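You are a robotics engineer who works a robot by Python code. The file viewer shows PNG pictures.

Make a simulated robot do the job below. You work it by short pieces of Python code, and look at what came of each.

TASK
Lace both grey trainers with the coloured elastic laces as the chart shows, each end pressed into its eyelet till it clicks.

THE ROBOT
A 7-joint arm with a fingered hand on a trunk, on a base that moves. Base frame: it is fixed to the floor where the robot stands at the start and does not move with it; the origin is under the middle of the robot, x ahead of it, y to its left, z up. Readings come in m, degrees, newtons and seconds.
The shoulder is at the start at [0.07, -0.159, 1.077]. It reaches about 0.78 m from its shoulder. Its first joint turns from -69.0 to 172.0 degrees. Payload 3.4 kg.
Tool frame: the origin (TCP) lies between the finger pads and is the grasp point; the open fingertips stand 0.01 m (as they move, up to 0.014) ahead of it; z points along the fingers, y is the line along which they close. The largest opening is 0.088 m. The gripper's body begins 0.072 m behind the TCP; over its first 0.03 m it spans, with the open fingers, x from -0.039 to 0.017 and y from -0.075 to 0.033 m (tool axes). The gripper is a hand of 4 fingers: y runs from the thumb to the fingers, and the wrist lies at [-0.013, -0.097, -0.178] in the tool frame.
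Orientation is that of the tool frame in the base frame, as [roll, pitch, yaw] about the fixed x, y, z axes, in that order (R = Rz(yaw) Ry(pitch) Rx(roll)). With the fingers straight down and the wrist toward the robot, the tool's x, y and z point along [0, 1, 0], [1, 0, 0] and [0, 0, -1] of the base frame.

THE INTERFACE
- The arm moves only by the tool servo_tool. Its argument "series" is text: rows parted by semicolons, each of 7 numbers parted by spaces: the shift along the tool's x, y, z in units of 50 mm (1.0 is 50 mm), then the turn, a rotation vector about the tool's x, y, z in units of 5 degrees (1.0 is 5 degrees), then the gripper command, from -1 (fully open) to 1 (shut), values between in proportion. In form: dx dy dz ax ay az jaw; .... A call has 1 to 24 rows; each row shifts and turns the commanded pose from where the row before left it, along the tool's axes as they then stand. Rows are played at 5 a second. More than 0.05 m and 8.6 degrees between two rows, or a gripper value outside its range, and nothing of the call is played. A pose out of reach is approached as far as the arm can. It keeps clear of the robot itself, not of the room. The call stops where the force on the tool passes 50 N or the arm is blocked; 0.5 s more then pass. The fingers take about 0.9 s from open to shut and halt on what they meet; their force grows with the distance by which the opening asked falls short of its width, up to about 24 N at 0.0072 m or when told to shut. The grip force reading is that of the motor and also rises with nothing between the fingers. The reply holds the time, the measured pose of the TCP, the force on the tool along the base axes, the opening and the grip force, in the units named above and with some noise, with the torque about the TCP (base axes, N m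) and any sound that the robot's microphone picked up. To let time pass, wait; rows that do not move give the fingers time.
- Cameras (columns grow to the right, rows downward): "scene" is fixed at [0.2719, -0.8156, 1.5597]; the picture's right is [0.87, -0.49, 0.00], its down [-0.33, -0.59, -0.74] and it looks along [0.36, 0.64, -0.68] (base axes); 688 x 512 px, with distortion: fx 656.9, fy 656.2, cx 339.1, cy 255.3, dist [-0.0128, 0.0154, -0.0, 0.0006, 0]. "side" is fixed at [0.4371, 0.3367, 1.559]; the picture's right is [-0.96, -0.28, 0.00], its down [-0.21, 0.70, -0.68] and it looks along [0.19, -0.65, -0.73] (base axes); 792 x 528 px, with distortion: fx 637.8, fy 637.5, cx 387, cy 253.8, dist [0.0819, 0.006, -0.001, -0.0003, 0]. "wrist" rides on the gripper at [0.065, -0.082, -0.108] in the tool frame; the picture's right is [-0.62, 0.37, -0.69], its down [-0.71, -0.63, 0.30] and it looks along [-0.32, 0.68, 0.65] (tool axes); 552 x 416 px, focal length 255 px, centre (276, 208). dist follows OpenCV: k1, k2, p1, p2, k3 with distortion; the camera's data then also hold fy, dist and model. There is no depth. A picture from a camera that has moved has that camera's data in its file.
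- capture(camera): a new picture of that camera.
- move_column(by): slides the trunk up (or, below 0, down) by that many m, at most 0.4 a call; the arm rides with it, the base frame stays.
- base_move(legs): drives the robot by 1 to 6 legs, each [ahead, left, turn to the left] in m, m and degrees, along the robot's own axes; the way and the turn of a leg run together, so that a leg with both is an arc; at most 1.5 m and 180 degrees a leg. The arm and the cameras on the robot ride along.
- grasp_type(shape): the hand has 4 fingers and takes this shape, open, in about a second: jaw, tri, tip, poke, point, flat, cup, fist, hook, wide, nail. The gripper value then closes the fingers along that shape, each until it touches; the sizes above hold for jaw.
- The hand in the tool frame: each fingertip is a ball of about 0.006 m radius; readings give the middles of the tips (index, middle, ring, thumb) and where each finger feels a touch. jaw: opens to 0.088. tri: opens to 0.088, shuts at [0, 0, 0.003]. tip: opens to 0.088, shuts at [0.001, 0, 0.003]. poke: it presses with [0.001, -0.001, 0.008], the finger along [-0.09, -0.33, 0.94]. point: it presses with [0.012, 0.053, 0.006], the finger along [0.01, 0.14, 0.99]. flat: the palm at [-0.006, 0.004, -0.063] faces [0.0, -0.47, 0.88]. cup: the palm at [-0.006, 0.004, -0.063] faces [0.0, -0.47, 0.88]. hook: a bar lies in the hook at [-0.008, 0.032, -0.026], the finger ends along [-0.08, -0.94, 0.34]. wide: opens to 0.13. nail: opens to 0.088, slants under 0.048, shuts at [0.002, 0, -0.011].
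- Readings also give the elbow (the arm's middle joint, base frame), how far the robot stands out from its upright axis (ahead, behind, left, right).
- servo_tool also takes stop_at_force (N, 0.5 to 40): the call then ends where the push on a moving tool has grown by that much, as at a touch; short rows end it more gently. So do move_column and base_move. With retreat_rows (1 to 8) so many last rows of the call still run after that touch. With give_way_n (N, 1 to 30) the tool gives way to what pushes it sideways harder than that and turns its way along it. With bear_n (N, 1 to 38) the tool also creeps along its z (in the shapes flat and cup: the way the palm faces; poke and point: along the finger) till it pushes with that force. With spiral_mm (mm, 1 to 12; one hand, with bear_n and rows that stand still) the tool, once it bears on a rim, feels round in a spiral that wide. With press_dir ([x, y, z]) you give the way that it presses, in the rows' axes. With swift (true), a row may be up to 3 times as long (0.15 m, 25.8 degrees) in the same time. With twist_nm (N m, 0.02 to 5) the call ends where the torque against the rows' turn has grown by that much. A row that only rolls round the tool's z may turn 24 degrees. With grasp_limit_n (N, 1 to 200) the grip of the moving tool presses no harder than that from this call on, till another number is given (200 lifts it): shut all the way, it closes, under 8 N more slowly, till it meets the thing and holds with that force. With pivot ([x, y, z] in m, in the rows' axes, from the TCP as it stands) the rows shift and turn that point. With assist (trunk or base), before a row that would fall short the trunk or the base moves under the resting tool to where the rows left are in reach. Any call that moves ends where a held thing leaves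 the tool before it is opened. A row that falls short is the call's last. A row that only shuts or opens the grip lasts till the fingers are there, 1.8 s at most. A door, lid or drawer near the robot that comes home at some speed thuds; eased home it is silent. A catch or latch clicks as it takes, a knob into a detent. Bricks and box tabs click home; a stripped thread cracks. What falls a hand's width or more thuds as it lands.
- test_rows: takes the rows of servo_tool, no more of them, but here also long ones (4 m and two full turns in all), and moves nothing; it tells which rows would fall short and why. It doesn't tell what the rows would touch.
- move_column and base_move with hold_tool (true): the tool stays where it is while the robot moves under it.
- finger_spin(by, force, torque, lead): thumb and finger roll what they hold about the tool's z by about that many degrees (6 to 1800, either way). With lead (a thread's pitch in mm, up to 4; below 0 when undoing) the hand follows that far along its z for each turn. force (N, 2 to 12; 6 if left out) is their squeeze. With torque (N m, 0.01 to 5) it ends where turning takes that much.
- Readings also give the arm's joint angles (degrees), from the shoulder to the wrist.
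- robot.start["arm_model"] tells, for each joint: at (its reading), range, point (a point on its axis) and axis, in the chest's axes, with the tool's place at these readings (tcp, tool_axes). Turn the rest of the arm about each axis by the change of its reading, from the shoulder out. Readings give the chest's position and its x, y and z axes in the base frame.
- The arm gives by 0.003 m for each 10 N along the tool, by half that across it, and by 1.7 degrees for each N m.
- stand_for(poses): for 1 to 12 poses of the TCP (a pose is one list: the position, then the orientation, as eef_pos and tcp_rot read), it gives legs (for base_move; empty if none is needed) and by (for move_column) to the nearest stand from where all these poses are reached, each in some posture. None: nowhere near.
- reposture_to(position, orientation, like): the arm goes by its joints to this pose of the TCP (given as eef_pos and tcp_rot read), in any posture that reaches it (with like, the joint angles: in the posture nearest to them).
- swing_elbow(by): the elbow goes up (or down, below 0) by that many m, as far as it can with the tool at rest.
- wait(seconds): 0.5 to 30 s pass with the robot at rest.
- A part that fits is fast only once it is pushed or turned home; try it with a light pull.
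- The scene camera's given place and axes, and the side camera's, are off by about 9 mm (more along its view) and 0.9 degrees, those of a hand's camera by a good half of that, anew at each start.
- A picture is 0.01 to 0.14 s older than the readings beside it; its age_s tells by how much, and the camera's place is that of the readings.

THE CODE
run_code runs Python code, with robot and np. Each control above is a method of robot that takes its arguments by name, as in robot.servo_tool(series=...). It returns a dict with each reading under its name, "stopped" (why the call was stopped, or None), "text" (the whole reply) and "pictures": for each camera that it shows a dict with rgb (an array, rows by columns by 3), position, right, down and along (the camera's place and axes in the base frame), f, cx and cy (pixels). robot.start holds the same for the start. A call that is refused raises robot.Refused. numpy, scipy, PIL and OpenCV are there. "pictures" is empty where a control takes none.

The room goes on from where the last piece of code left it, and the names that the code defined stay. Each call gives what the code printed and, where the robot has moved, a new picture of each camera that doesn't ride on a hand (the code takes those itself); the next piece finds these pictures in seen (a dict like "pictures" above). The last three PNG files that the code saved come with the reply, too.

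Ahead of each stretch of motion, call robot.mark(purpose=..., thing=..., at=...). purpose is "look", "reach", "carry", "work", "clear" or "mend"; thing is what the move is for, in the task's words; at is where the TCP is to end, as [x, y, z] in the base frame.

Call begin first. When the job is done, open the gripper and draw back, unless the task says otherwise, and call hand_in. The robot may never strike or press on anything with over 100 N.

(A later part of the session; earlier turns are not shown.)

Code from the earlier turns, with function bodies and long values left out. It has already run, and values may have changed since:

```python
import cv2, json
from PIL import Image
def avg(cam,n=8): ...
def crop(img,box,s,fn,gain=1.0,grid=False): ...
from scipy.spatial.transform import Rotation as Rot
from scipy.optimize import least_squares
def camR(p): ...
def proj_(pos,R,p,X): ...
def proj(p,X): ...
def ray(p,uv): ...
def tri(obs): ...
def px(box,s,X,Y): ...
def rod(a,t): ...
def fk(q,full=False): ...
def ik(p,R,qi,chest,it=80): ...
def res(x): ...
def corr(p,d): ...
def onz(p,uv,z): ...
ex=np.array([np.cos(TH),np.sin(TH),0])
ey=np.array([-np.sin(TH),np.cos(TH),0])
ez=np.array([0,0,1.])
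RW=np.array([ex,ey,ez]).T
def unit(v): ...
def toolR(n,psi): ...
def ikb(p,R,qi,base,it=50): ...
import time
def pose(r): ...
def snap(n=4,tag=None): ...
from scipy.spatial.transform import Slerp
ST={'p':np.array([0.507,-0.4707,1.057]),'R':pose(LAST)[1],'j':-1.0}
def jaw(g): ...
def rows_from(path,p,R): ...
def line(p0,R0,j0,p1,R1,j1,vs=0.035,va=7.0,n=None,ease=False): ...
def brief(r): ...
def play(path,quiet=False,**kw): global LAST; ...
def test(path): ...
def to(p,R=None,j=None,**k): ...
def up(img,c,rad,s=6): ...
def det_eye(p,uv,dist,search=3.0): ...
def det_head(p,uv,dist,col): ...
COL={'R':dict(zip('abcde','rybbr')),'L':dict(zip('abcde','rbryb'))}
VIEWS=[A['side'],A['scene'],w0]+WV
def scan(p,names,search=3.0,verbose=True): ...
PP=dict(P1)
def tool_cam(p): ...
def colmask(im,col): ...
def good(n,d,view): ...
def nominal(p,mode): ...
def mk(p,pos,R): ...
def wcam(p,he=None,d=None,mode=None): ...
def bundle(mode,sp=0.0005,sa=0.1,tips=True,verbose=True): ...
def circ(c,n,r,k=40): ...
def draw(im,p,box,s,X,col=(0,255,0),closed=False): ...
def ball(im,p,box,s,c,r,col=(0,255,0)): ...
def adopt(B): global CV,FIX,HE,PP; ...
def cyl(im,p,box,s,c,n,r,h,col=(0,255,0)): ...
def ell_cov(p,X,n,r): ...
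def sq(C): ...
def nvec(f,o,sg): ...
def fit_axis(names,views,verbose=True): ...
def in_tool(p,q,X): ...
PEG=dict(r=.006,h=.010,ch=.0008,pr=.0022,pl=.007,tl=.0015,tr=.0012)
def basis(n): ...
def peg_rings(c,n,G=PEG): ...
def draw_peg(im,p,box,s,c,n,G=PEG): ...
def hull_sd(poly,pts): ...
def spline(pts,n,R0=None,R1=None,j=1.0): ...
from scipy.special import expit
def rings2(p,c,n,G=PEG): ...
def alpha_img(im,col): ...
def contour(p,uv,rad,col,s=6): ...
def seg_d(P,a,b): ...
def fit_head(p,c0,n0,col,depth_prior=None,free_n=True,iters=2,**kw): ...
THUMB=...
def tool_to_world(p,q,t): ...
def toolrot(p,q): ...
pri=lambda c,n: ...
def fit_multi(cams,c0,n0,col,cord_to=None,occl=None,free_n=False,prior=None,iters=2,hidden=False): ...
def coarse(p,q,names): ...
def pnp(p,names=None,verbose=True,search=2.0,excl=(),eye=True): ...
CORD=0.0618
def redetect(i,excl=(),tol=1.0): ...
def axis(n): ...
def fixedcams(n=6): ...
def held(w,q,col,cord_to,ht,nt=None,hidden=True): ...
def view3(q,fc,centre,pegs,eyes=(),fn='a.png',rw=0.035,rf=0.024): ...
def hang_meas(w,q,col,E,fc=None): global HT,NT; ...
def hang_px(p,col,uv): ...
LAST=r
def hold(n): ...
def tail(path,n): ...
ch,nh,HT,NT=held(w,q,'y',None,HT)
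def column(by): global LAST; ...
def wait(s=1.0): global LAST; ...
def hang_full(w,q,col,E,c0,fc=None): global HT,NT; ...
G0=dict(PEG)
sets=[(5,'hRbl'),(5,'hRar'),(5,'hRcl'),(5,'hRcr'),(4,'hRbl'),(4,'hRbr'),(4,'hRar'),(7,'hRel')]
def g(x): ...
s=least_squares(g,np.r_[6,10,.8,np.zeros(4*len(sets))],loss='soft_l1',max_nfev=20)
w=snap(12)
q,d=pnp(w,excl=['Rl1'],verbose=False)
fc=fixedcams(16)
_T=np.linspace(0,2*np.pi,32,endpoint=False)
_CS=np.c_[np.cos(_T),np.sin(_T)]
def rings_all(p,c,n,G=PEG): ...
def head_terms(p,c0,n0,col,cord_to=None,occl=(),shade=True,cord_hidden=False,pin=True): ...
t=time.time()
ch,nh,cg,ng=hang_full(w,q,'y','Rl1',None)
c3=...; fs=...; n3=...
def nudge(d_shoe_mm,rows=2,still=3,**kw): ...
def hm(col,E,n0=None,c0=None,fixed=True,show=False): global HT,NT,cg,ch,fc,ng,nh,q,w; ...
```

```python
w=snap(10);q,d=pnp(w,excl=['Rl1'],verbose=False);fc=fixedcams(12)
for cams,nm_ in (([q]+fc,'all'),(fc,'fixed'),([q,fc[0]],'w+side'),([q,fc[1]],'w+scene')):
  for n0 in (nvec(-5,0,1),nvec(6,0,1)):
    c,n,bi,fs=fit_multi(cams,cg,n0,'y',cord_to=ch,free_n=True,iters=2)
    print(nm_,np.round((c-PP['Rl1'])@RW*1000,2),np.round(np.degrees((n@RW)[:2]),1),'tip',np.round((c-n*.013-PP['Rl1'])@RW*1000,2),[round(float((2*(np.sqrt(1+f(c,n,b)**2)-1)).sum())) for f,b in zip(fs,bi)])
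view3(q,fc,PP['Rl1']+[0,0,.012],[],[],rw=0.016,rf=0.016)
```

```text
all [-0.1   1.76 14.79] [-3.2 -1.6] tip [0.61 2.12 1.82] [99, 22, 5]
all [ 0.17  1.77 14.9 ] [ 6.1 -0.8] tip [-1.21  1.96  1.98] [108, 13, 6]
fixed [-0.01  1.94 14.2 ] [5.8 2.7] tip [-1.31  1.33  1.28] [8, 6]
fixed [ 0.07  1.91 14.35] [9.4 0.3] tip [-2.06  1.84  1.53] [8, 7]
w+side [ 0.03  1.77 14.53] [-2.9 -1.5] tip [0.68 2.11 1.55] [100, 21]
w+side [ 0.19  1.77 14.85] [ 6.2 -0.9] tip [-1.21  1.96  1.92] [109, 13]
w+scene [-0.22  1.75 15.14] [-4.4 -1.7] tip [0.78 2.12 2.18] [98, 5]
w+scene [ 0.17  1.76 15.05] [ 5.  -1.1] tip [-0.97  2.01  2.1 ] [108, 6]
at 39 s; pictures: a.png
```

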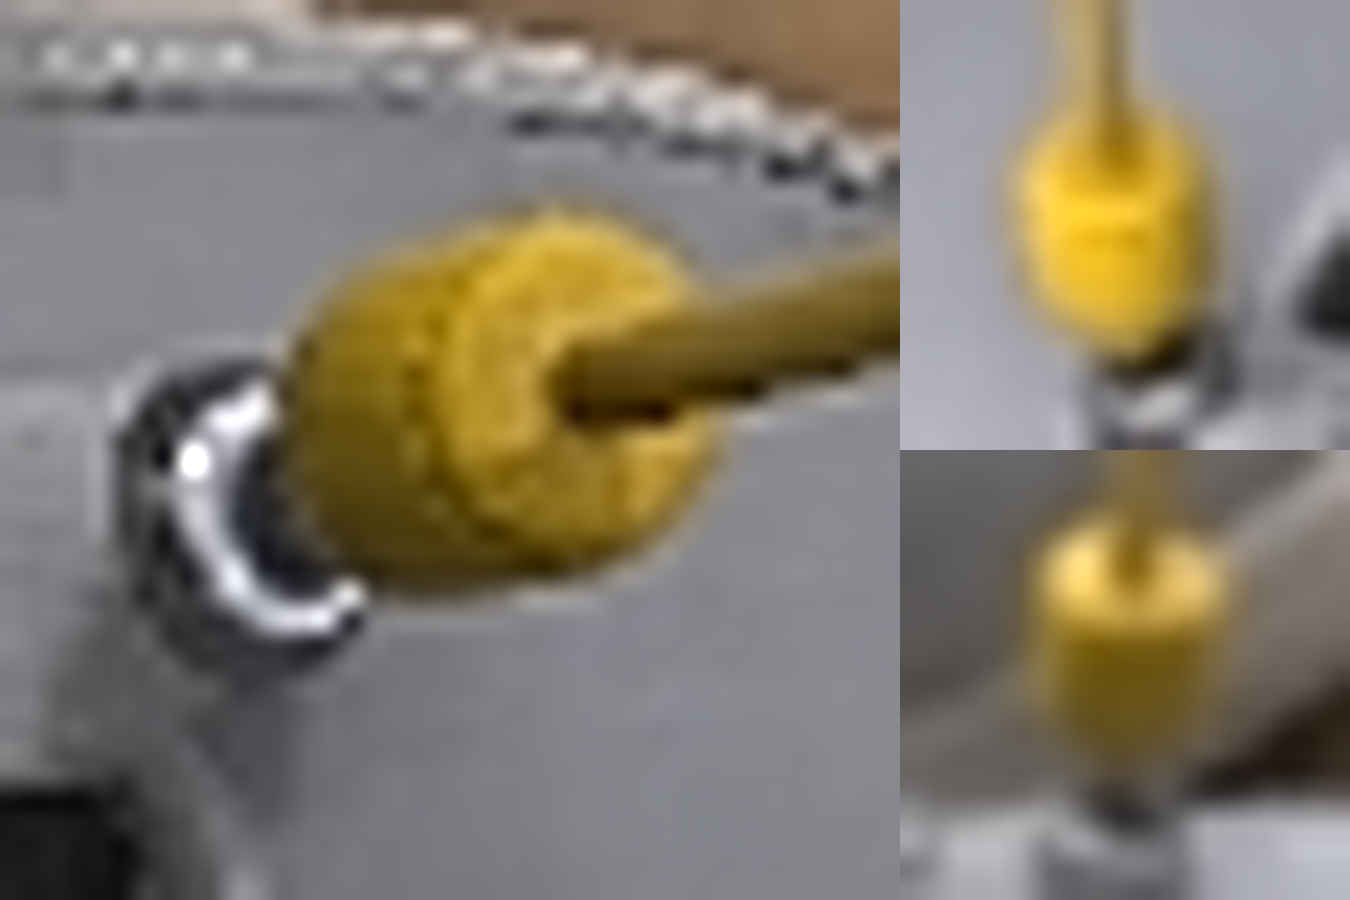

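```python
def strip(E,rw=0.014):
    ims=[]
    for cam in [q]+fc:
        c=PP[E]+[0,0,.009];uv=proj(cam,c)[0];k=cam['f']/((c-cam['position'])@camR(cam))[2];rad=int(rw*k)+1
        x0=int(uv[0]-rad);y0=int(uv[1]-rad);box=(x0,y0,x0+2*rad,y0+2*rad);s=300/(2*rad)
        im=cv2.resize(crop(cam['rgb'],box,s,None,1.5),(300,300));draw(im,cam,box,s,circ(PP[E],axis(E),.0026),(0,255,255));ims.append(im)
    return np.vstack(ims)
fr=[]
nudge([0.05,-2.1,-0.6],2,7);hm('y','Rl1');fr.append(strip('Rl1'))
e=(0.5*(ch+cg)-PP['Rl1'])@RW*1000
if np.hypot(*e[:2])>0.45:
    nudge([-e[0],-e[1],-0.3],1,7);hm('y','Rl1');fr.append(strip('Rl1'))
for i in range(2):
    nudge([0,0,-1.3],2,3);hm('y','Rl1');fr.append(strip('Rl1'))
Image.fromarray(np.hstack(fr)).save('a.png')
```

```text
cmd [ 3.2 -2.  77.5] rd [ 3.   0.2 81.1] held [-0.88  1.07 76.69] ctr [-0.34  1.51 15.03] tilt [-2.6 -1. ] tip [0.25 1.73 2.04] len 61.7
cmd [ 3.8 -3.3 77.2] rd [ 4.6 -1.6 81.4] held [ 0.45 -0.61 74.77] ctr [-0.2   0.55 13.65] tilt [-2.2 -1.3] tip [0.29 0.84 0.66] len 61.1
cmd [ 3.8 -3.3 75.9] rd [ 4.  -2.6 77.6] held [ 0.5  -1.07 73.64] ctr [ 1.41 -3.4  13.22] tilt [-15.8  16. ] tip [ 4.98 -7.03  1.26] len 60.5
cmd [ 3.8 -3.3 74.6] rd [ 2.7 -1.  77. ] held [ 1.06 -1.24 72.18] ctr [ 0.92 -2.33 12.04] tilt [-5.4  2.5] tip [ 2.14 -2.91 -0.89] len 60.1
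at 46 s; pictures: scene, side, a.png
```

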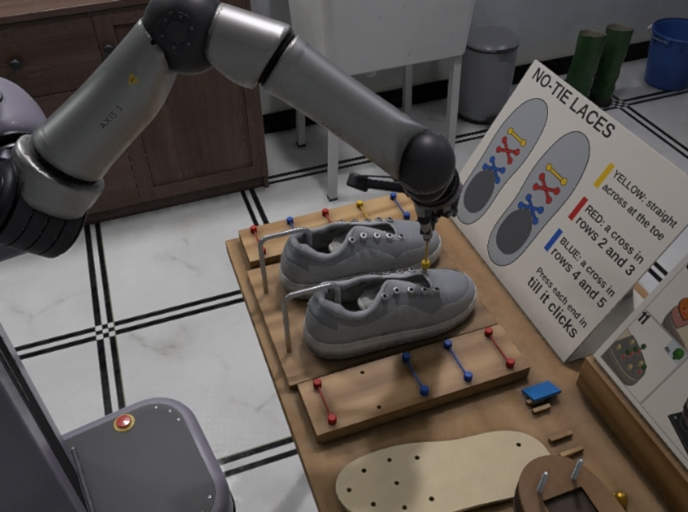

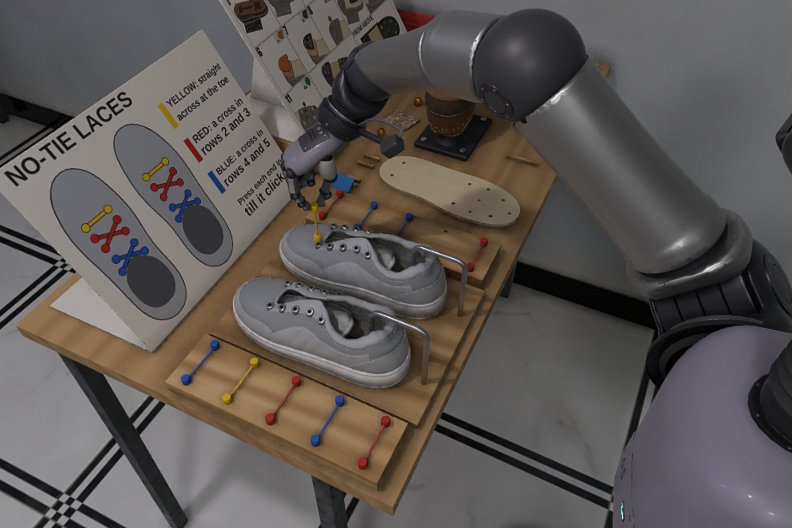

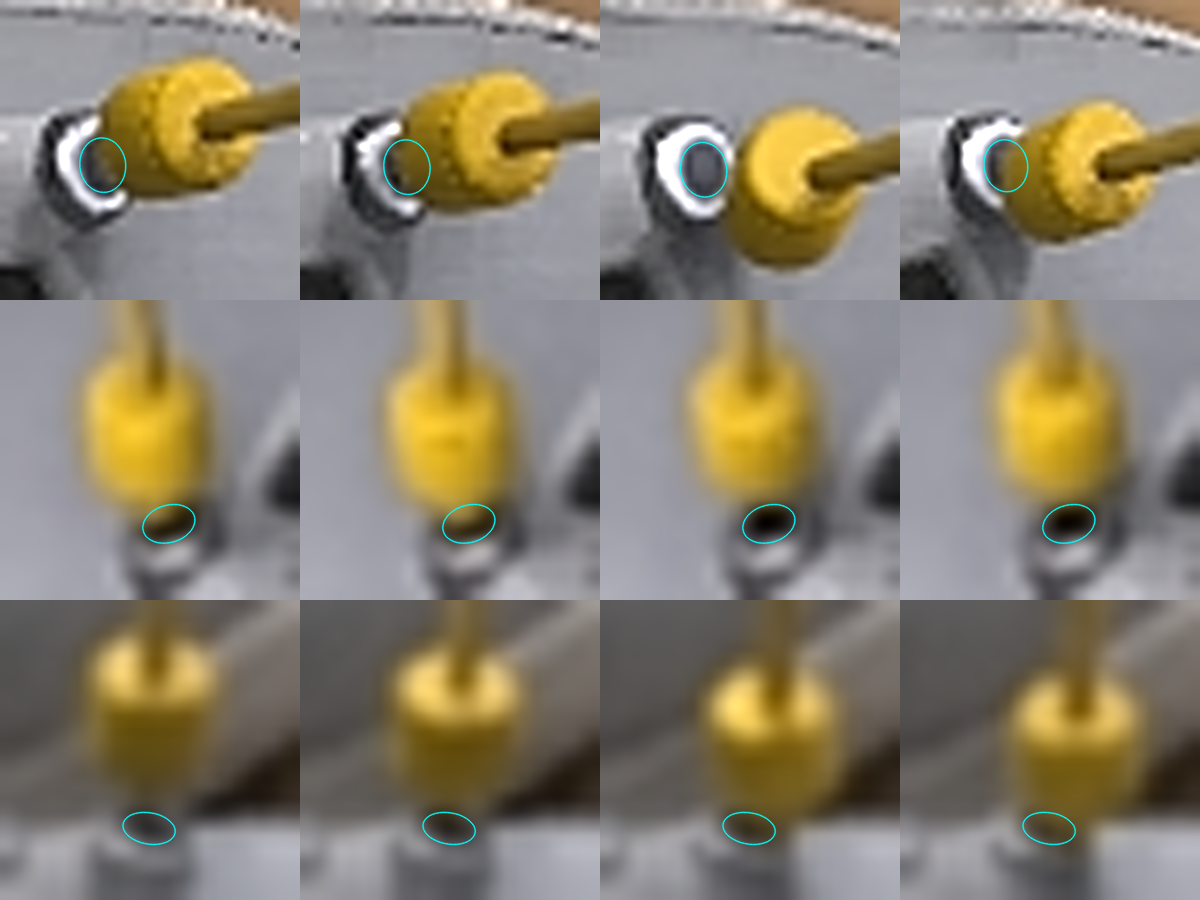

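```python
oL=(PP['Ll1']+PP['Lr1'])/2;oR=(PP['Rl1']+PP['Rr1'])/2
def ortho(cam,o,z,xr=(-190,100),yr=(-100,100),s=3,gain=1.6):
    X,Y=np.meshgrid(np.arange(xr[0],xr[1],1/s),np.arange(yr[1],yr[0],-1/s));P=o+np.outer(X.ravel()/1000,ex)+np.outer(Y.ravel()/1000,ey);P[:,2]=z
    uv=proj(cam,P).astype(np.float32)-.5
    im=cv2.remap(cam['rgb'].astype(np.float32),uv[:,0].reshape(X.shape),uv[:,1].reshape(X.shape),cv2.INTER_CUBIC);im=np.clip(im*gain,0,255).astype(np.uint8)
    for x in range(-180,xr[1],20):
        cv2.line(im,((x-xr[0])*s,0),((x-xr[0])*s,im.shape[0]),(0,200,0) if x else (255,0,0),1);cv2.putText(im,str(x),((x-xr[0])*s+2,12),0,.4,(0,255,0))
    for y in range(-100,yr[1],20):
        cv2.line(im,(0,(yr[1]-y)*s),(im.shape[1],(yr[1]-y)*s),(0,200,0) if y else (255,0,0),1);cv2.putText(im,str(y),(2,(yr[1]-y)*s-2),0,.4,(0,255,0))
    return im
for i in range(2,8): print(i,(CV[i]['position']-oR)@RW*1000)
print('platform',tri([(CV[0],px((150,170),4,1338,487)),(CV[1],px((220,170),4,279,864))]))
Image.fromarray(np.vstack([ortho(CV[4],oR,0.83,yr=(-100,20),s=4),ortho(CV[3],oR,0.815,yr=(-100,20),s=4),ortho(CV[6],oR,0.83,yr=(-100,60),s=4)])).save('a.png')
```

```text
2 [-435.8546 -243.6099  287.9874]
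3 [-269.2722 -164.999   287.9883]
4 [-216.5918  -72.8836  186.8726]
5 [-218.5875  -70.2076   82.3126]
6 [-220.0846  -23.4146  218.4813]
7 [-106.5666   13.7637  200.2698]
platform (array([ 0.4724, -0.3005,  0.8101]), [0.07722233640182005, 0.0835248068569607])
at 46 s; pictures: a.png
```

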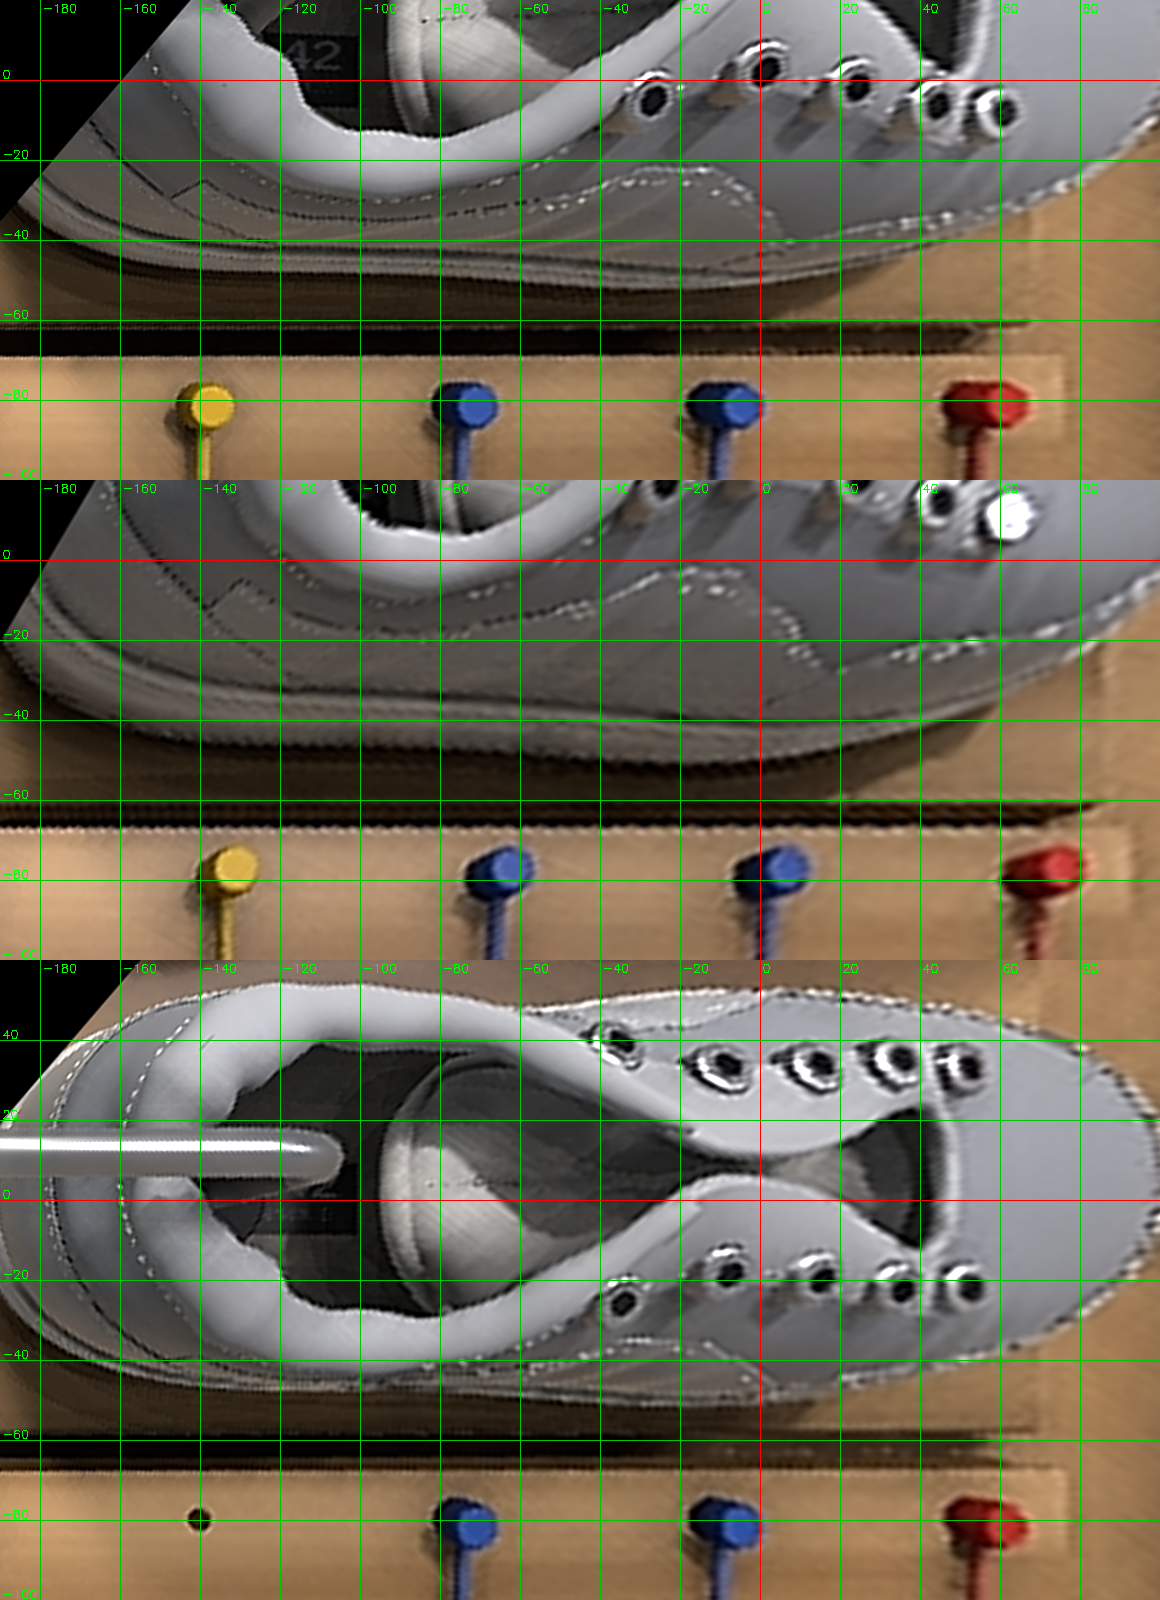

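```python
def SH(o,x,y,z): return o+RW@np.array([x,y,z])/1000
def align(a,b):
    a=unit(a);b=unit(b);ax=np.cross(a,b);s=np.linalg.norm(ax)
    return np.eye(3) if s<1e-9 else rod(ax/s,np.arctan2(s,a@b))
def insR(E,psi,nt):
    R=toolR(axis(E),psi);return align(R@nt,axis(E))@R
def spline_h(pts,n,R1,ht,j=1.0,rot_span=(0,1)):
    # spline through places of the held head; the TCP follows
    R0=ST['R'];out=spline(pts,n,R0,R0,j);sl=Slerp([0,1],Rot.from_matrix([R0,R1]));res=[]
    for i,(c,_,_) in enumerate(out):
        t=np.clip(((i+1)/n-rot_span[0])/(rot_span[1]-rot_span[0]),0,1);R=sl(3*t*t-2*t**3).as_matrix();res.append((c-R@ht,R,j))
    return res
print(HT,np.degrees(NT))
bias=ch-(ST['p']+ST['R']@HT);print(bias*1000)
E='Rr1';NT0=unit([-0.04,0.02,-1]);Ri=insR(E,45,NT0)
pts=[ch,SH(oR,1,10,86),SH(oR,0,-30,88),SH(oR,0,-57,62),SH(oR,0,-55,35),SH(oR,0,-38,24),PP[E]+axis(E)*0.019]
path=tail(spline_h([p_-bias for p_ in pts],18,Ri,HT),3);print(test(path))
robot.mark(purpose='carry',thing='yellow lace: held end to the right toe eyelet',at=list(PP[E]+axis(E)*0.024))
play(path)
w=snap(6);q,d=pnp(w,excl=[E]);fc=fixedcams(6)
crop(w['rgb'],(0,0,552,416),2.5,'a.png',1.4)
Image.fromarray(crop(fc[1]['rgb'],(390,240,490,350),10,None,1.6)).save('b.png')
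```

```text
[ 0.0011 -0.0014  0.0055] [ -0.526    1.2866 -57.2789]
[-0.5005  2.3787  3.1213]
every row is in reach
fingertips at the last pose, as now bent (base frame): [[0.721, -0.304, 0.903], [0.721, -0.319, 0.954], [0.727, -0.332, 0.96], [0.706, -0.316, 0.904]]
clock=50.4 pos=[0.7151, -0.3094, 0.9061] rot=[-179.6, -4.8, 124.7] force=[-0.9, -0.4, -0.7] gap=0.0088 force=7.2 joint angles=[127.1, 15.3, -36.1, 75.8, 67.1, -62.6, -104.7] | stopped: None | mean force: [0.26, 0.21, -0.36] / touch: [[0.0025, 0.0047, 0.0022], -, -, [0.0016, -0.0079, 0.0016]] / joints allow a turn about the tool's z of: [80.0, -50.0]
pnp mm [-0.38  1.14  0.12] deg [-0.04 -0.02 -0.03] Ll1:0.0 Ll2:0.2 Ll3:0.6 Lr1:0.2 Lr2:0.0 Lr3:0.3 Rl1:0.1 Rl2:0.1 Rl3:0.0 Rl4:0.2 Rl5:0.1 Rr2:0.0 Rr3:0.1 Rr4:0.1 Rr5:0.4 hLdl:0.3 hLel:0.5 hRdl:0.1 hRel:0.1
at 50 s; pictures: scene, side, a.png, b.png
```

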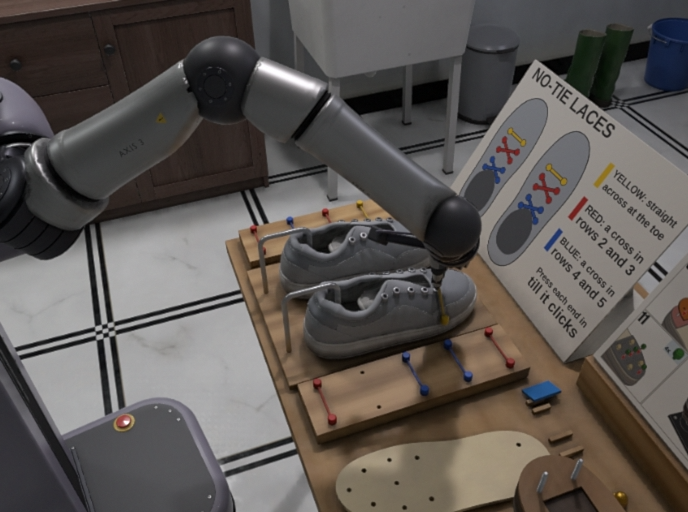

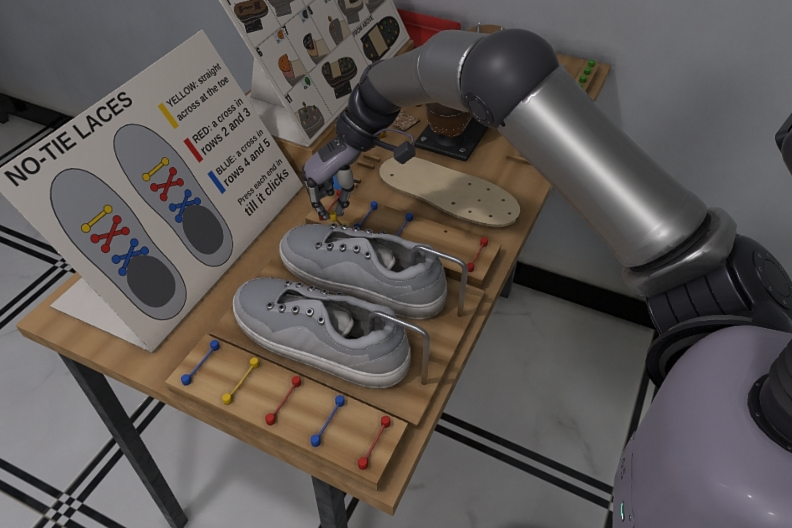

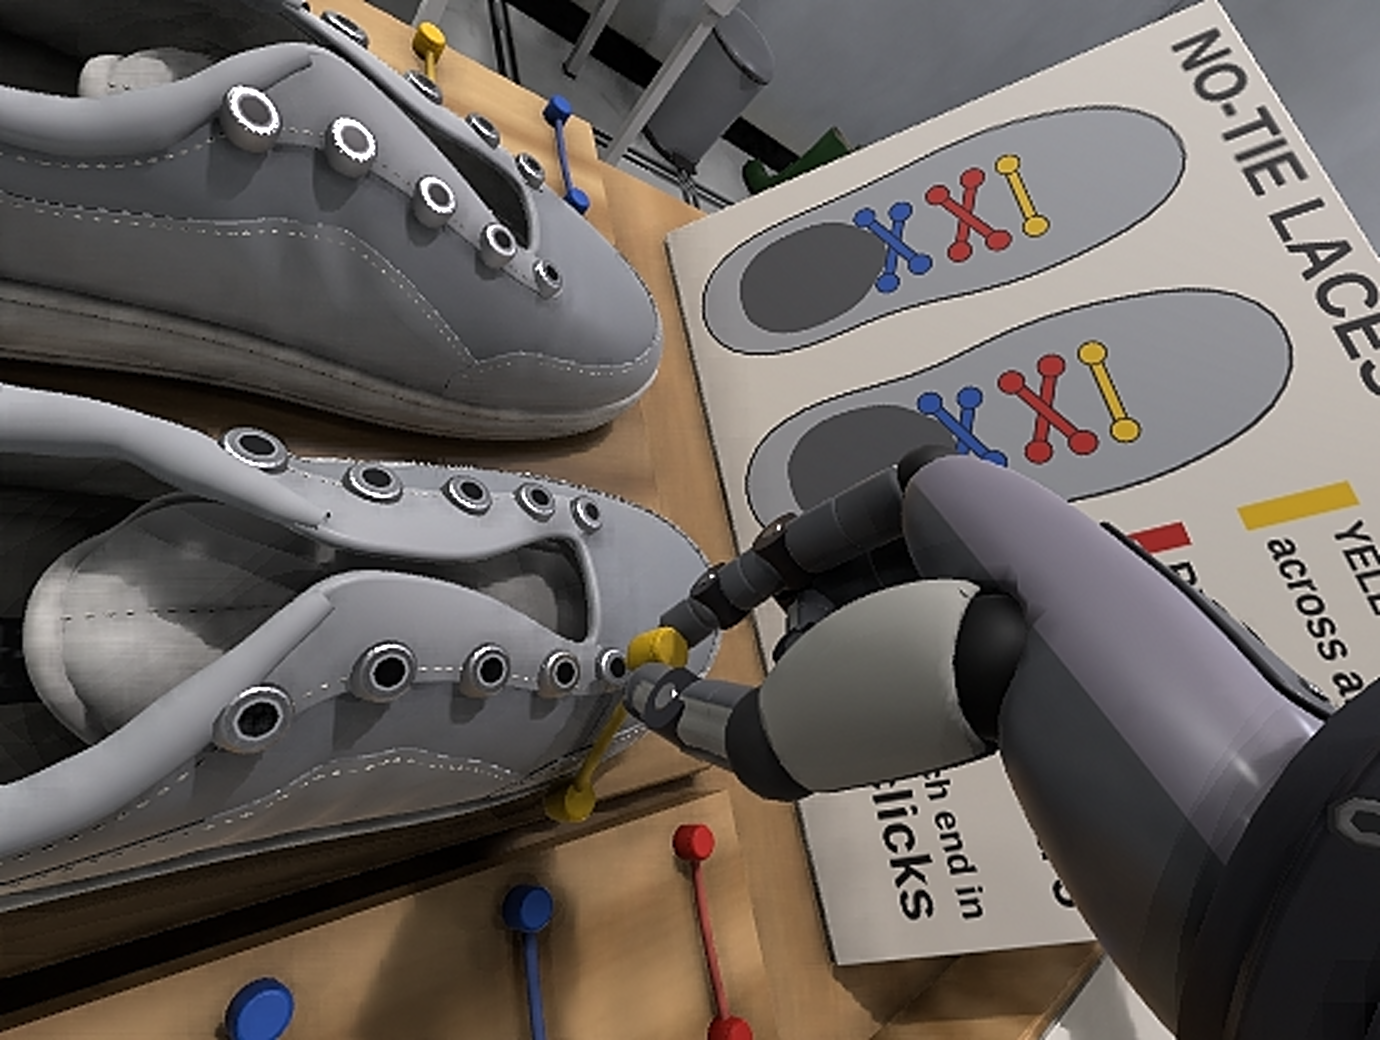

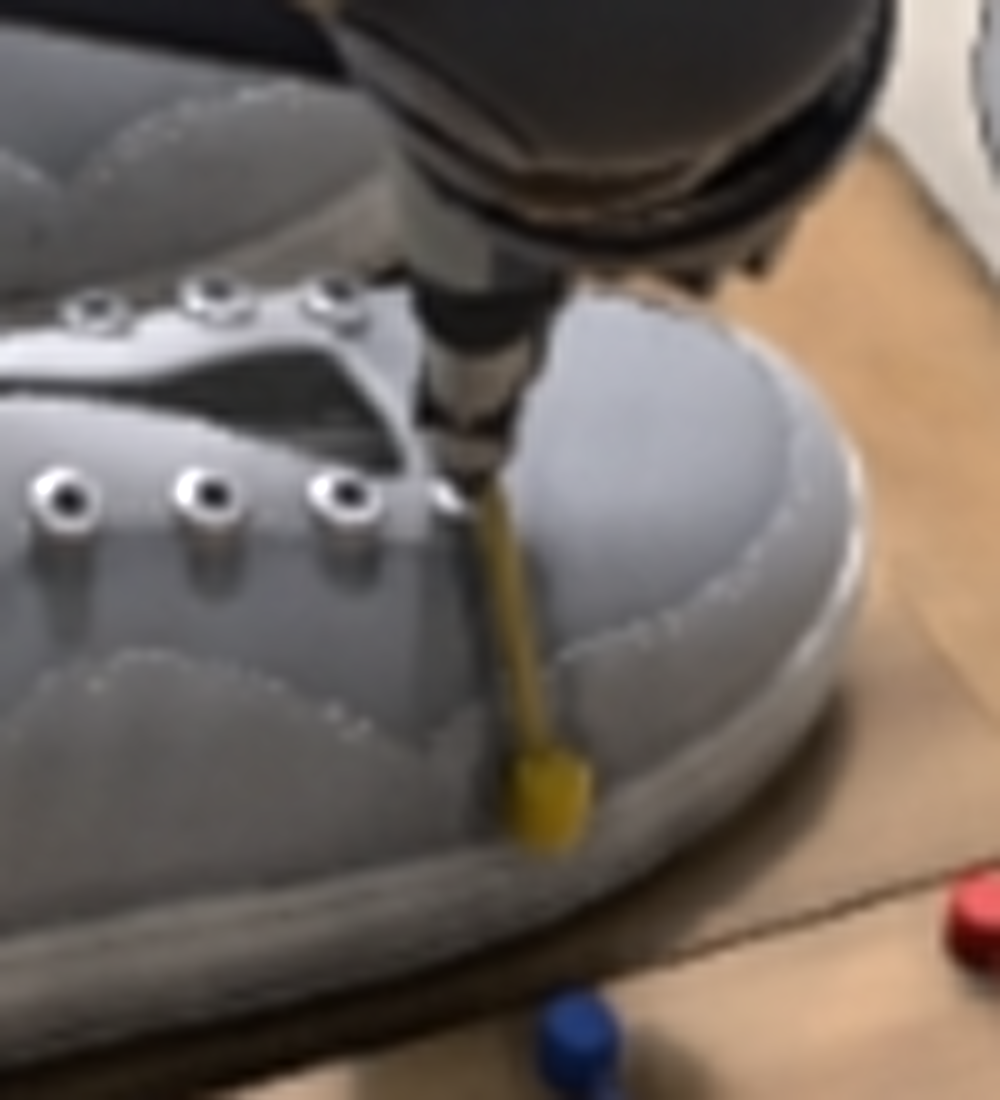

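```python
w['det'].update({n:e for n,e in scan(q,['Rr1'],1.0).items() if good(n,e,9)})
VIEWS.append(w);B=bundle('tcp',sp=0.0008,sa=0.12);adopt(B);q=CV[-1]
for i in range(1,6):
    fit_axis([s+t+str(i) for s in 'LR' for t in 'lr'],range(len(VIEWS)))
fit_axis(['Rr1'],range(len(VIEWS)));fit_axis(['Rl1'],range(len(VIEWS)))
def held(w,q,col,cord_to,ht,nt=None,hidden=True,multi=False,yc=-0.0014):
    Rt=toolrot(w,q);t0=tool_to_world(w,q,[0,0,0]);c0=t0+Rt@ht;nt=np.array([0,0,-1.]) if nt is None else nt
    def pri(c,n):
        ct=Rt.T@(c-t0);ntt=Rt.T@n;s=(0.0024-ct[2])/ntt[2] if abs(ntt[2])>0.3 else 0
        return [((ct+s*ntt)[1]-yc)/0.0003]
    best=None
    for dn in ([(0,0),(.09,-.09),(-.09,.09)] if multi else [(0,0)]):
        o=fit_head(q,c0,Rt@unit(nt+[dn[0],dn[1],0]),col,pri,cord_to=cord_to if cord_to is not None else c0-[0,0,.06],occl=[THUMB],cord_hidden=hidden)
        if multi: print('   ',np.round(Rt.T@(o[0]-t0)*1000,1),np.round(np.degrees(Rt.T@o[1])[:2],1),round(o[4],1))
        if best is None or o[4]<best[4]: best=o
    c,n=best[:2]
    return c,n,Rt.T@(c-t0),Rt.T@n
def eye_frame(E):
    n=axis(E);a=unit(ex-n*(ex@n));return np.array([a,np.cross(n,a),n]).T
def rep(E,c,n):
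    F=eye_frame(E);tip=(c-n*0.013-PP[E])@F*1000
    print(E,'tip (eyelet axes)',np.round(tip,2),'tilt',np.round(np.degrees((n@F)[:2]),1),'centre',np.round((c-PP[E])@F*1000,1));return tip
ch,nh,HT,NT=held(w,q,'y',SH(oR,0,-55,-33),HT,NT0,multi=True);rep(E,ch,nh)
view3(q,[],ch,[(ch,nh)],[E],rw=0.022)
```

```text
Rr1 [247.2 267.2] [0.1 0.2] [0.77 1.03] 1.0
tcp cost 34.5 rms [0.09 0.16 0.09 0.09 0.06 0.09 0.06 0.06 0.07]
 HE [-2.5483 -5.7504 -6.2116] [-0.1085 -0.274  -0.8586]
[[ 1.01  0.67  1.21  0.05  0.1  -0.  ]
 [-0.51 -0.07 -0.09  0.22  0.1   0.01]
 [ 0.13 -0.13  0.29 -0.04  0.03 -0.02]
 [ 0.66  0.28  0.31 -0.   -0.05  0.02]
 [-0.56 -0.43 -0.83 -0.09 -0.01 -0.01]
 [ 0.57 -0.23  0.04 -0.01 -0.02  0.06]
 [-0.24  0.89  0.07 -0.02  0.02 -0.02]]
['Ll1', 'Lr1', 'Rl1', 'Rr1'] [8.4  3.06 2.65] rms 0.116 22
['Ll2', 'Lr2', 'Rl2', 'Rr2'] [ 5.39 12.03  2.64] rms 0.121 23
['Ll3', 'Lr3', 'Rl3', 'Rr3'] [ 5.81 15.83  2.62] rms 0.159 21
['Ll4', 'Lr4', 'Rl4', 'Rr4'] [ 3.16 20.19  2.61] rms 0.091 18
['Ll5', 'Lr5', 'Rl5', 'Rr5'] [ 8.75 22.02  2.6 ] rms 0.11 16
['Rr1'] [4.74 4.36 2.57] rms 0.083 7
['Rl1'] [12.16  4.92  2.71] rms 0.112 6
    [ 2.8 -1.3  4.2] [3.4 0.2] 139.6
    [ 2.7 -1.3  4.6] [ 5.  -1.3] 139.7
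    [ 3.  -1.4  3.6] [1.  3.7] 145.3
Rr1 tip (eyelet axes) [-1.6   0.55  6.34] tilt [-4.5  3.5] centre [-2.6  1.3 19.3]
at 50 s; pictures: a.png
```

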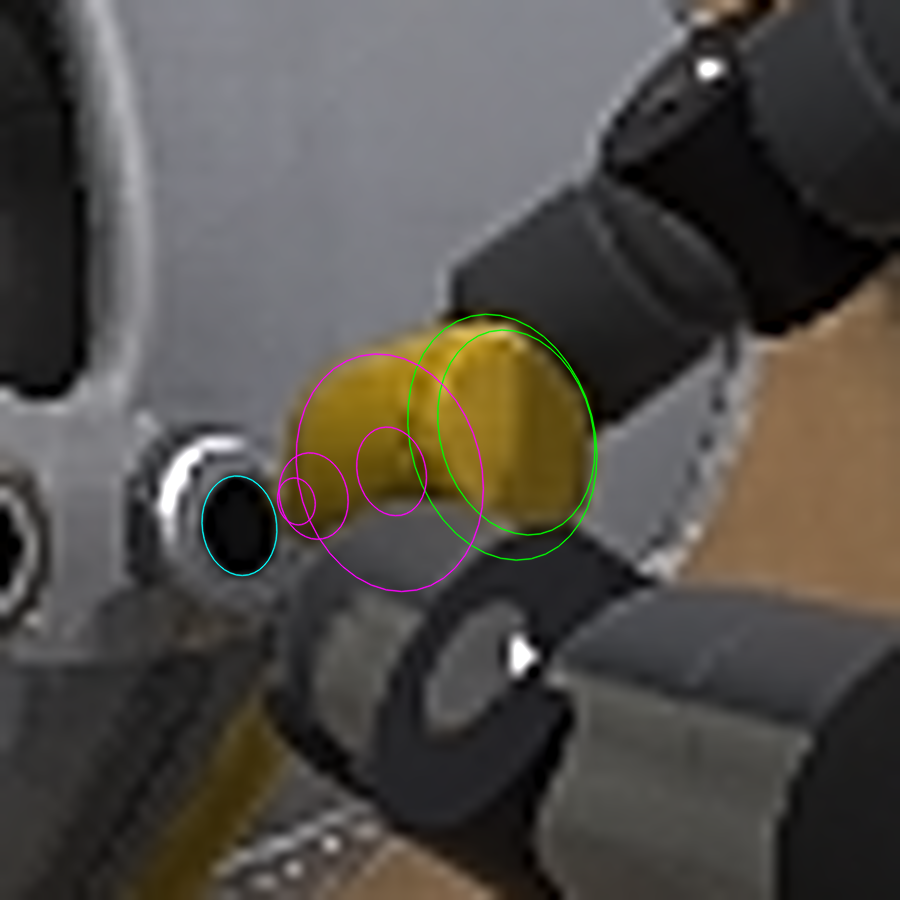

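```python
box=(243,244,281,274);ims=[]
for v,c_ in ((VIEWS[6],CV[6]),(VIEWS[7],CV[7]),(w,q)):
    a=crop(v['rgb'],box,14,None,1.6);b=a.copy();Rt=toolrot(v,c_);t0=tool_to_world(v,c_,[0,0,0])
    draw_peg(b,c_,box,14,t0+Rt@np.array([.0023,-.0014,.0047]),Rt@unit([-.04,.02,-1]));ims.append(np.vstack([a,b]))
Image.fromarray(np.hstack(ims)).save('a.png')
```

```text
at 50 s; pictures: a.png
```

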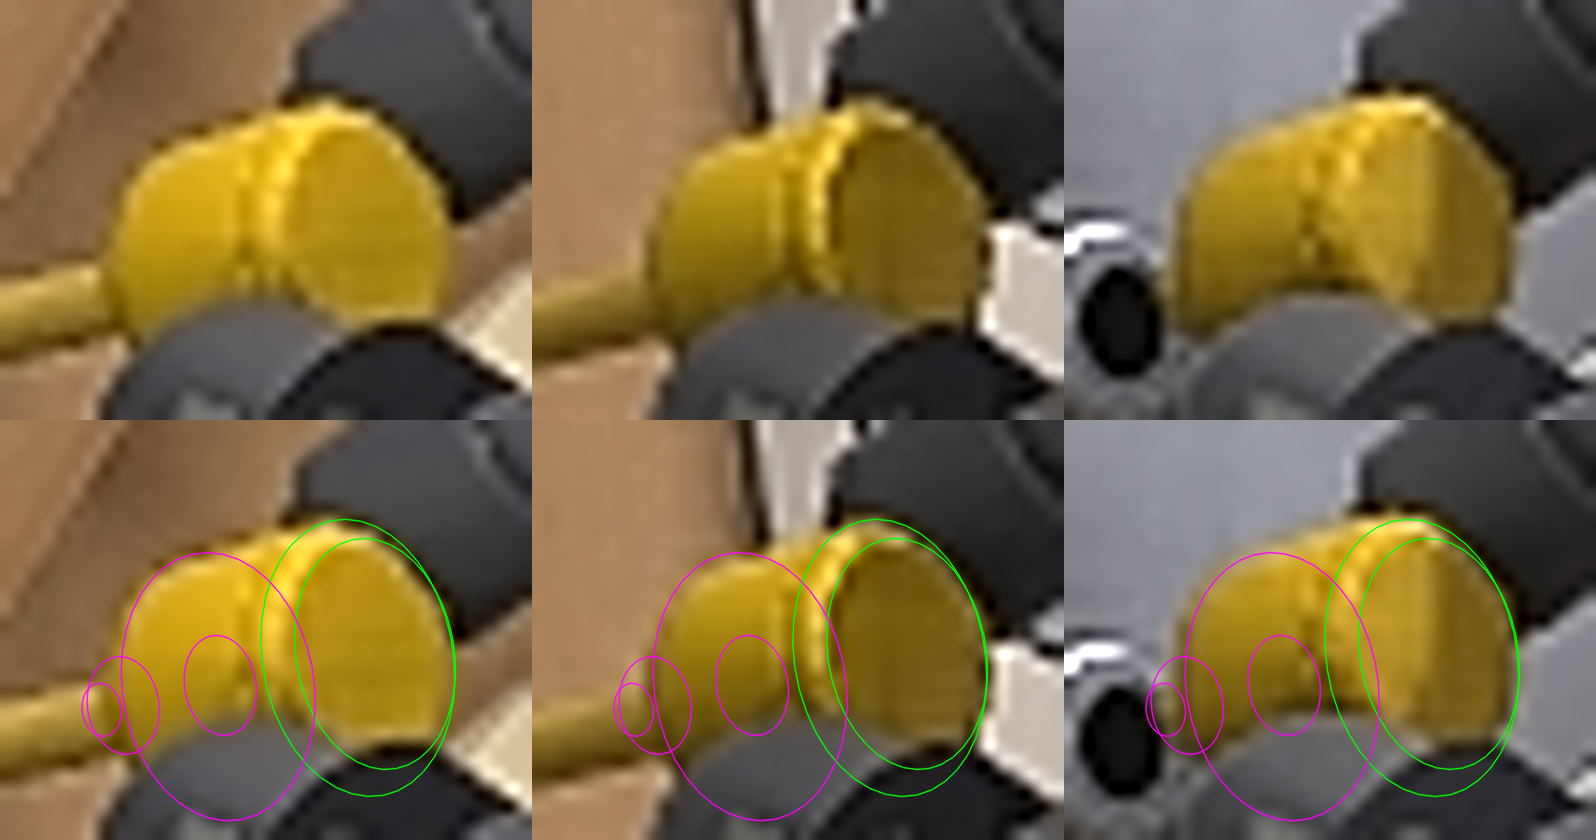

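```python
HT=np.array([.0026,-.00135,.0045]);NT=unit([0.026,0.008,-1])
def peg_now(w,q):
    Rt=toolrot(w,q);t0=tool_to_world(w,q,[0,0,0]);return t0+Rt@HT,Rt@NT
c,n=peg_now(w,q);tip=rep(E,c,n);F=eye_frame(E)
robot.mark(purpose='work',thing='yellow lace: press the held end into the right toe eyelet',at=list(PP[E]+axis(E)*0.01))
Q=align(n,axis(E));R1=Q@ST['R'];tipw=c-n*.013;t0=tool_to_world(w,q,[0,0,0])
goal_tip=PP[E]+axis(E)*0.002;t1=goal_tip-Q@(tipw-t0)
play(tail(to(ST['p']+t1-t0,R1,n=3),3))
fr=[]
def step_look(E,excl=()):
    global w,q
    w=snap(3);q,d=pnp(w,excl=[E]+list(excl),verbose=False);c,n=peg_now(w,q);tip=rep(E,c,n)
    box=(236,240,284,280);im=crop(w['rgb'],box,8,None,1.6);b=im.copy();draw_peg(b,q,box,8,c,n);draw(b,q,box,8,circ(PP[E],axis(E),.0026),(0,255,255));fr.append(np.vstack([im,b]));return tip
def mf(r=None):
    r=r or LAST
    return np.array(r.get('mean force',r['wrist_force']))
def push(E,d,rows=1,still=3,**kw):
    p=ST['p'].copy();dv=eye_frame(E)@np.array(d)/1000
    r=play(tail([(p+dv*(i+1)/rows,ST['R'],ST['j']) for i in range(rows)],still),quiet=True,**kw)
    print('push',np.round(d,2),'F',np.round(mf()@eye_frame(E),2),'grip',r['finger_force'],r['finger_gap'],r['stopped'],[l for l in r['text'].split('\n') if 'sound' in l or 'click' in l or 'touch' in l or 'heard' in l]);return r
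tip=step_look(E)
push(E,[-tip[0],-tip[1],-1.5]);tip=step_look(E)
push(E,[-tip[0]*.7,-tip[1]*.7,-1.2]);tip=step_look(E)
push(E,[0,0,-1.0]);tip=step_look(E)
Image.fromarray(np.hstack(fr)).save('a.png')
```

```text
Rr1 tip (eyelet axes) [-1.81  0.7   6.06] tilt [-3.   2.3] centre [-2.5  1.2 19. ]
clock=51.7 pos=[0.7171, -0.3111, 0.901] rot=[-179.4, -8.7, 124.6] force=[0.2, -0.1, -0.2] gap=0.0088 force=7.3 joint angles=[124.0, 17.4, -35.7, 70.4, 65.7, -66.5, -100.4] | stopped: None | mean force: [0.2, -0.02, 0.04] / touch: [[0.0021, 0.006, 0.0031], -, -, [0.0015, -0.0075, 0.0015]] / joints allow a turn about the tool's z of: [170.0, -40.0]
Rr1 tip (eyelet axes) [-0.03 -0.77  1.74] tilt [-0.2 -0.3] centre [-0.1 -0.8 14.7]
push [ 0.03  0.77 -1.5 ] F [0.03 0.25 0.2 ] grip 7.4 0.0088 None ['touch: [[0.0019, 0.0046, 0.0026], -, -, [0.0019, -0.0065, 0.0019]]']
Rr1 tip (eyelet axes) [-0.07  0.66  0.44] tilt [-0.3 -0.2] centre [-0.1  0.6 13.4]
push [ 0.05 -0.46 -1.2 ] F [-0.19 -0.11  1.12] grip 7.3 0.0088 None ['touch: [[0.002, 0.0052, 0.0031], -, -, [0.0015, -0.0073, 0.0018]]']
Rr1 tip (eyelet axes) [ 0.87 -0.14 -0.97] tilt [-0.2 -0.3] centre [ 0.8 -0.2 12. ]
push [ 0.  0. -1.] F [-0.22 -0.    0.99] grip 7.5 0.0088 None ['touch: [[0.0018, 0.0049, 0.0028], -, -, [0.0015, -0.0068, 0.0019]]']
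Rr1 tip (eyelet axes) [ 0.88 -0.18 -1.01] tilt [-0.2 -0.3] centre [ 0.8 -0.2 12. ]
at 54 s; pictures: scene, side, a.png
```

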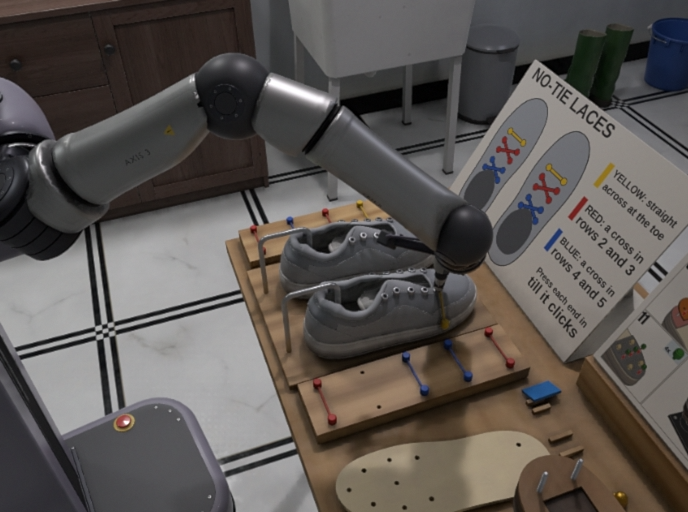

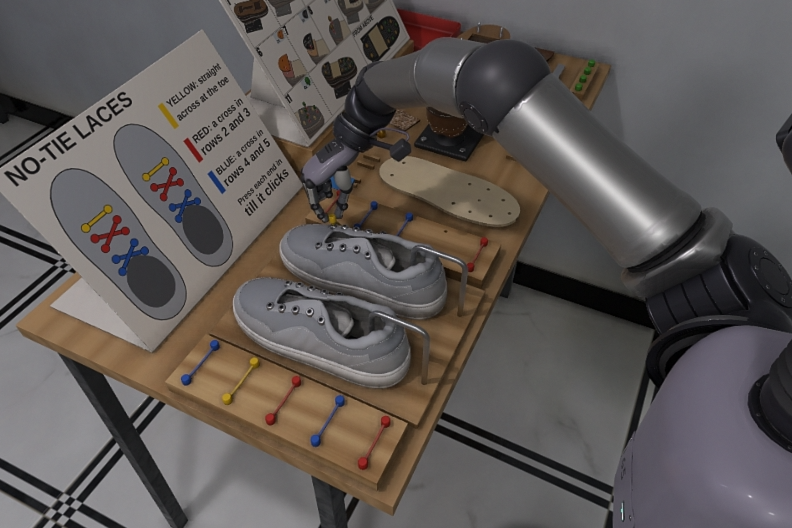

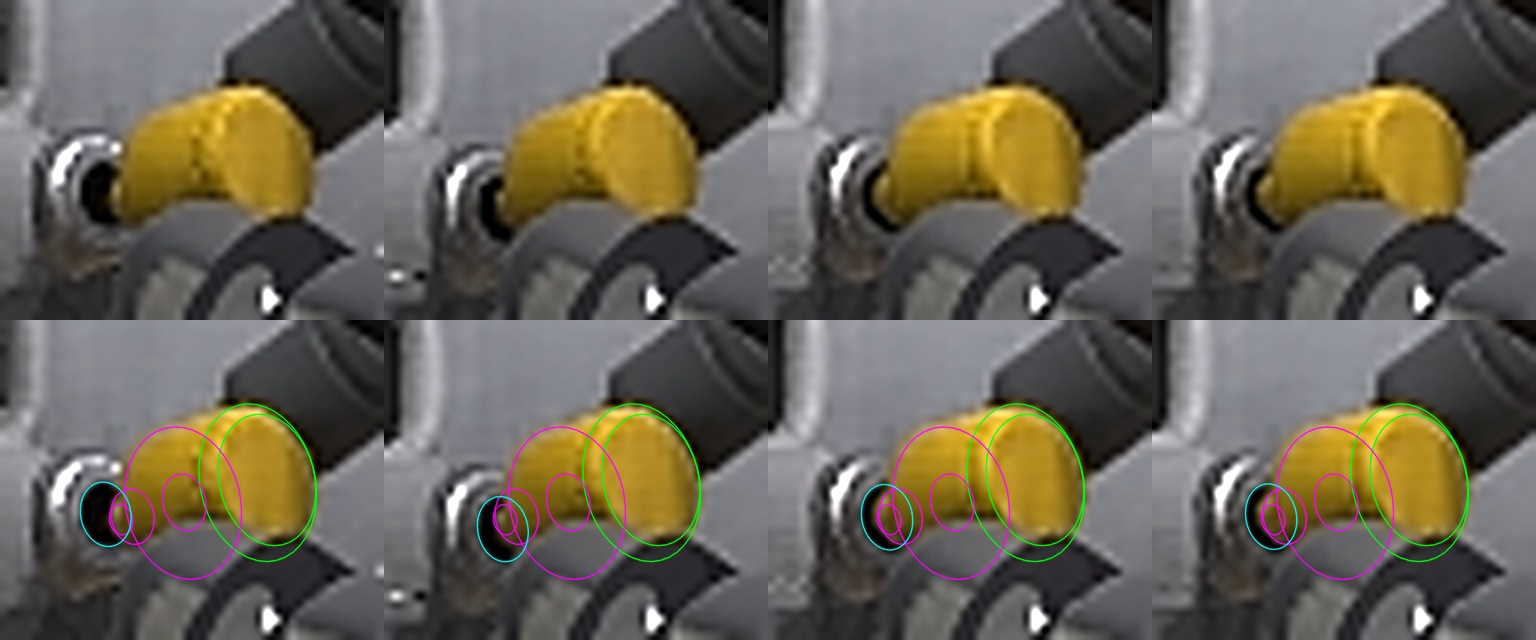

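```python
fr=[]
push(E,[-0.7,0.1,-1.5]);tip=step_look(E)
push(E,[0,0,-1.5]);tip=step_look(E)
if mf()[2]<7:
    push(E,[0,0,-1.5]);tip=step_look(E)
Image.fromarray(np.hstack(fr)).save('a.png');print(LAST['text'])
```

```text
push [-0.7  0.1 -1.5] F [0.55 0.9  2.29] grip 16.0 0.0072 None ['touch: [[0.0014, 0.0047, 0.0029], -, -, [-0.0001, -0.0067, 0.0021]]']
Rr1 tip (eyelet axes) [ 0.15  0.25 -2.71] tilt [-0.3 -0.3] centre [ 0.1  0.2 10.3]
push [ 0.   0.  -1.5] F [ 0.61 -0.34  2.8 ] grip 16.1 0.0091 None ['touch: [[0.0016, 0.0047, 0.0033], -, -, [-0.0002, -0.0059, 0.0006]]']
Rr1 tip (eyelet axes) [ 0.11  0.46 -3.79] tilt [-0.3 -0.3] centre [0.  0.4 9.2]
push [ 0.   0.  -1.5] F [1.21 0.41 3.71] grip 15.8 0.0091 None ['touch: [[0.0019, 0.0051, 0.0028], -, -, [0.0014, -0.0059, 0.0013]]']
Rr1 tip (eyelet axes) [ 0.52 -0.1  -4.17] tilt [-0.3 -0.3] centre [ 0.4 -0.2  8.8]
clock: 59.0
eef_pos: [0.7178, -0.3101, 0.8964]
tcp_rot: [-179.5, -8.6, 124.6]
wrist_force: [2.8, 1.0, 3.3]
mean force: [1.59, -0.12, 3.58]
wrist_torque: [0.02, 0.0, -0.01]
finger_gap: 0.0091
finger_force: 15.8
shape: tip
fingertips: [[0.0015, 0.0083, 0.0026], [-0.0068, -0.0021, -0.0485], [-0.0212, -0.0042, -0.056], [0.0002, -0.0097, 0.0016]]
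touch: [[0.0019, 0.0051, 0.0028], -, -, [0.0014, -0.0059, 0.0013]]
joint angles: [123.5, 17.7, -35.0, 70.5, 65.9, -65.8, -101.0]
elbow: [0.4832, -0.2127, 1.2102]
joints allow a turn about the tool's z of: [170.0, -40.0]
trunk travel left (down, up): [-0.711, 0.129]
robot x, y, heading: [0.181, 0.0508, -0.2]
stands out: [0.59, 0.244, 0.246, 0.498]
chest position: [0.1798, 0.047, 1.0884]
chest axes: [[1.0, -0.0015, -0.0007], [0.0015, 1.0, 0.0012], [0.0007, -0.0012, 1.0]]
at 59 s; pictures: scene, side, a.png
```

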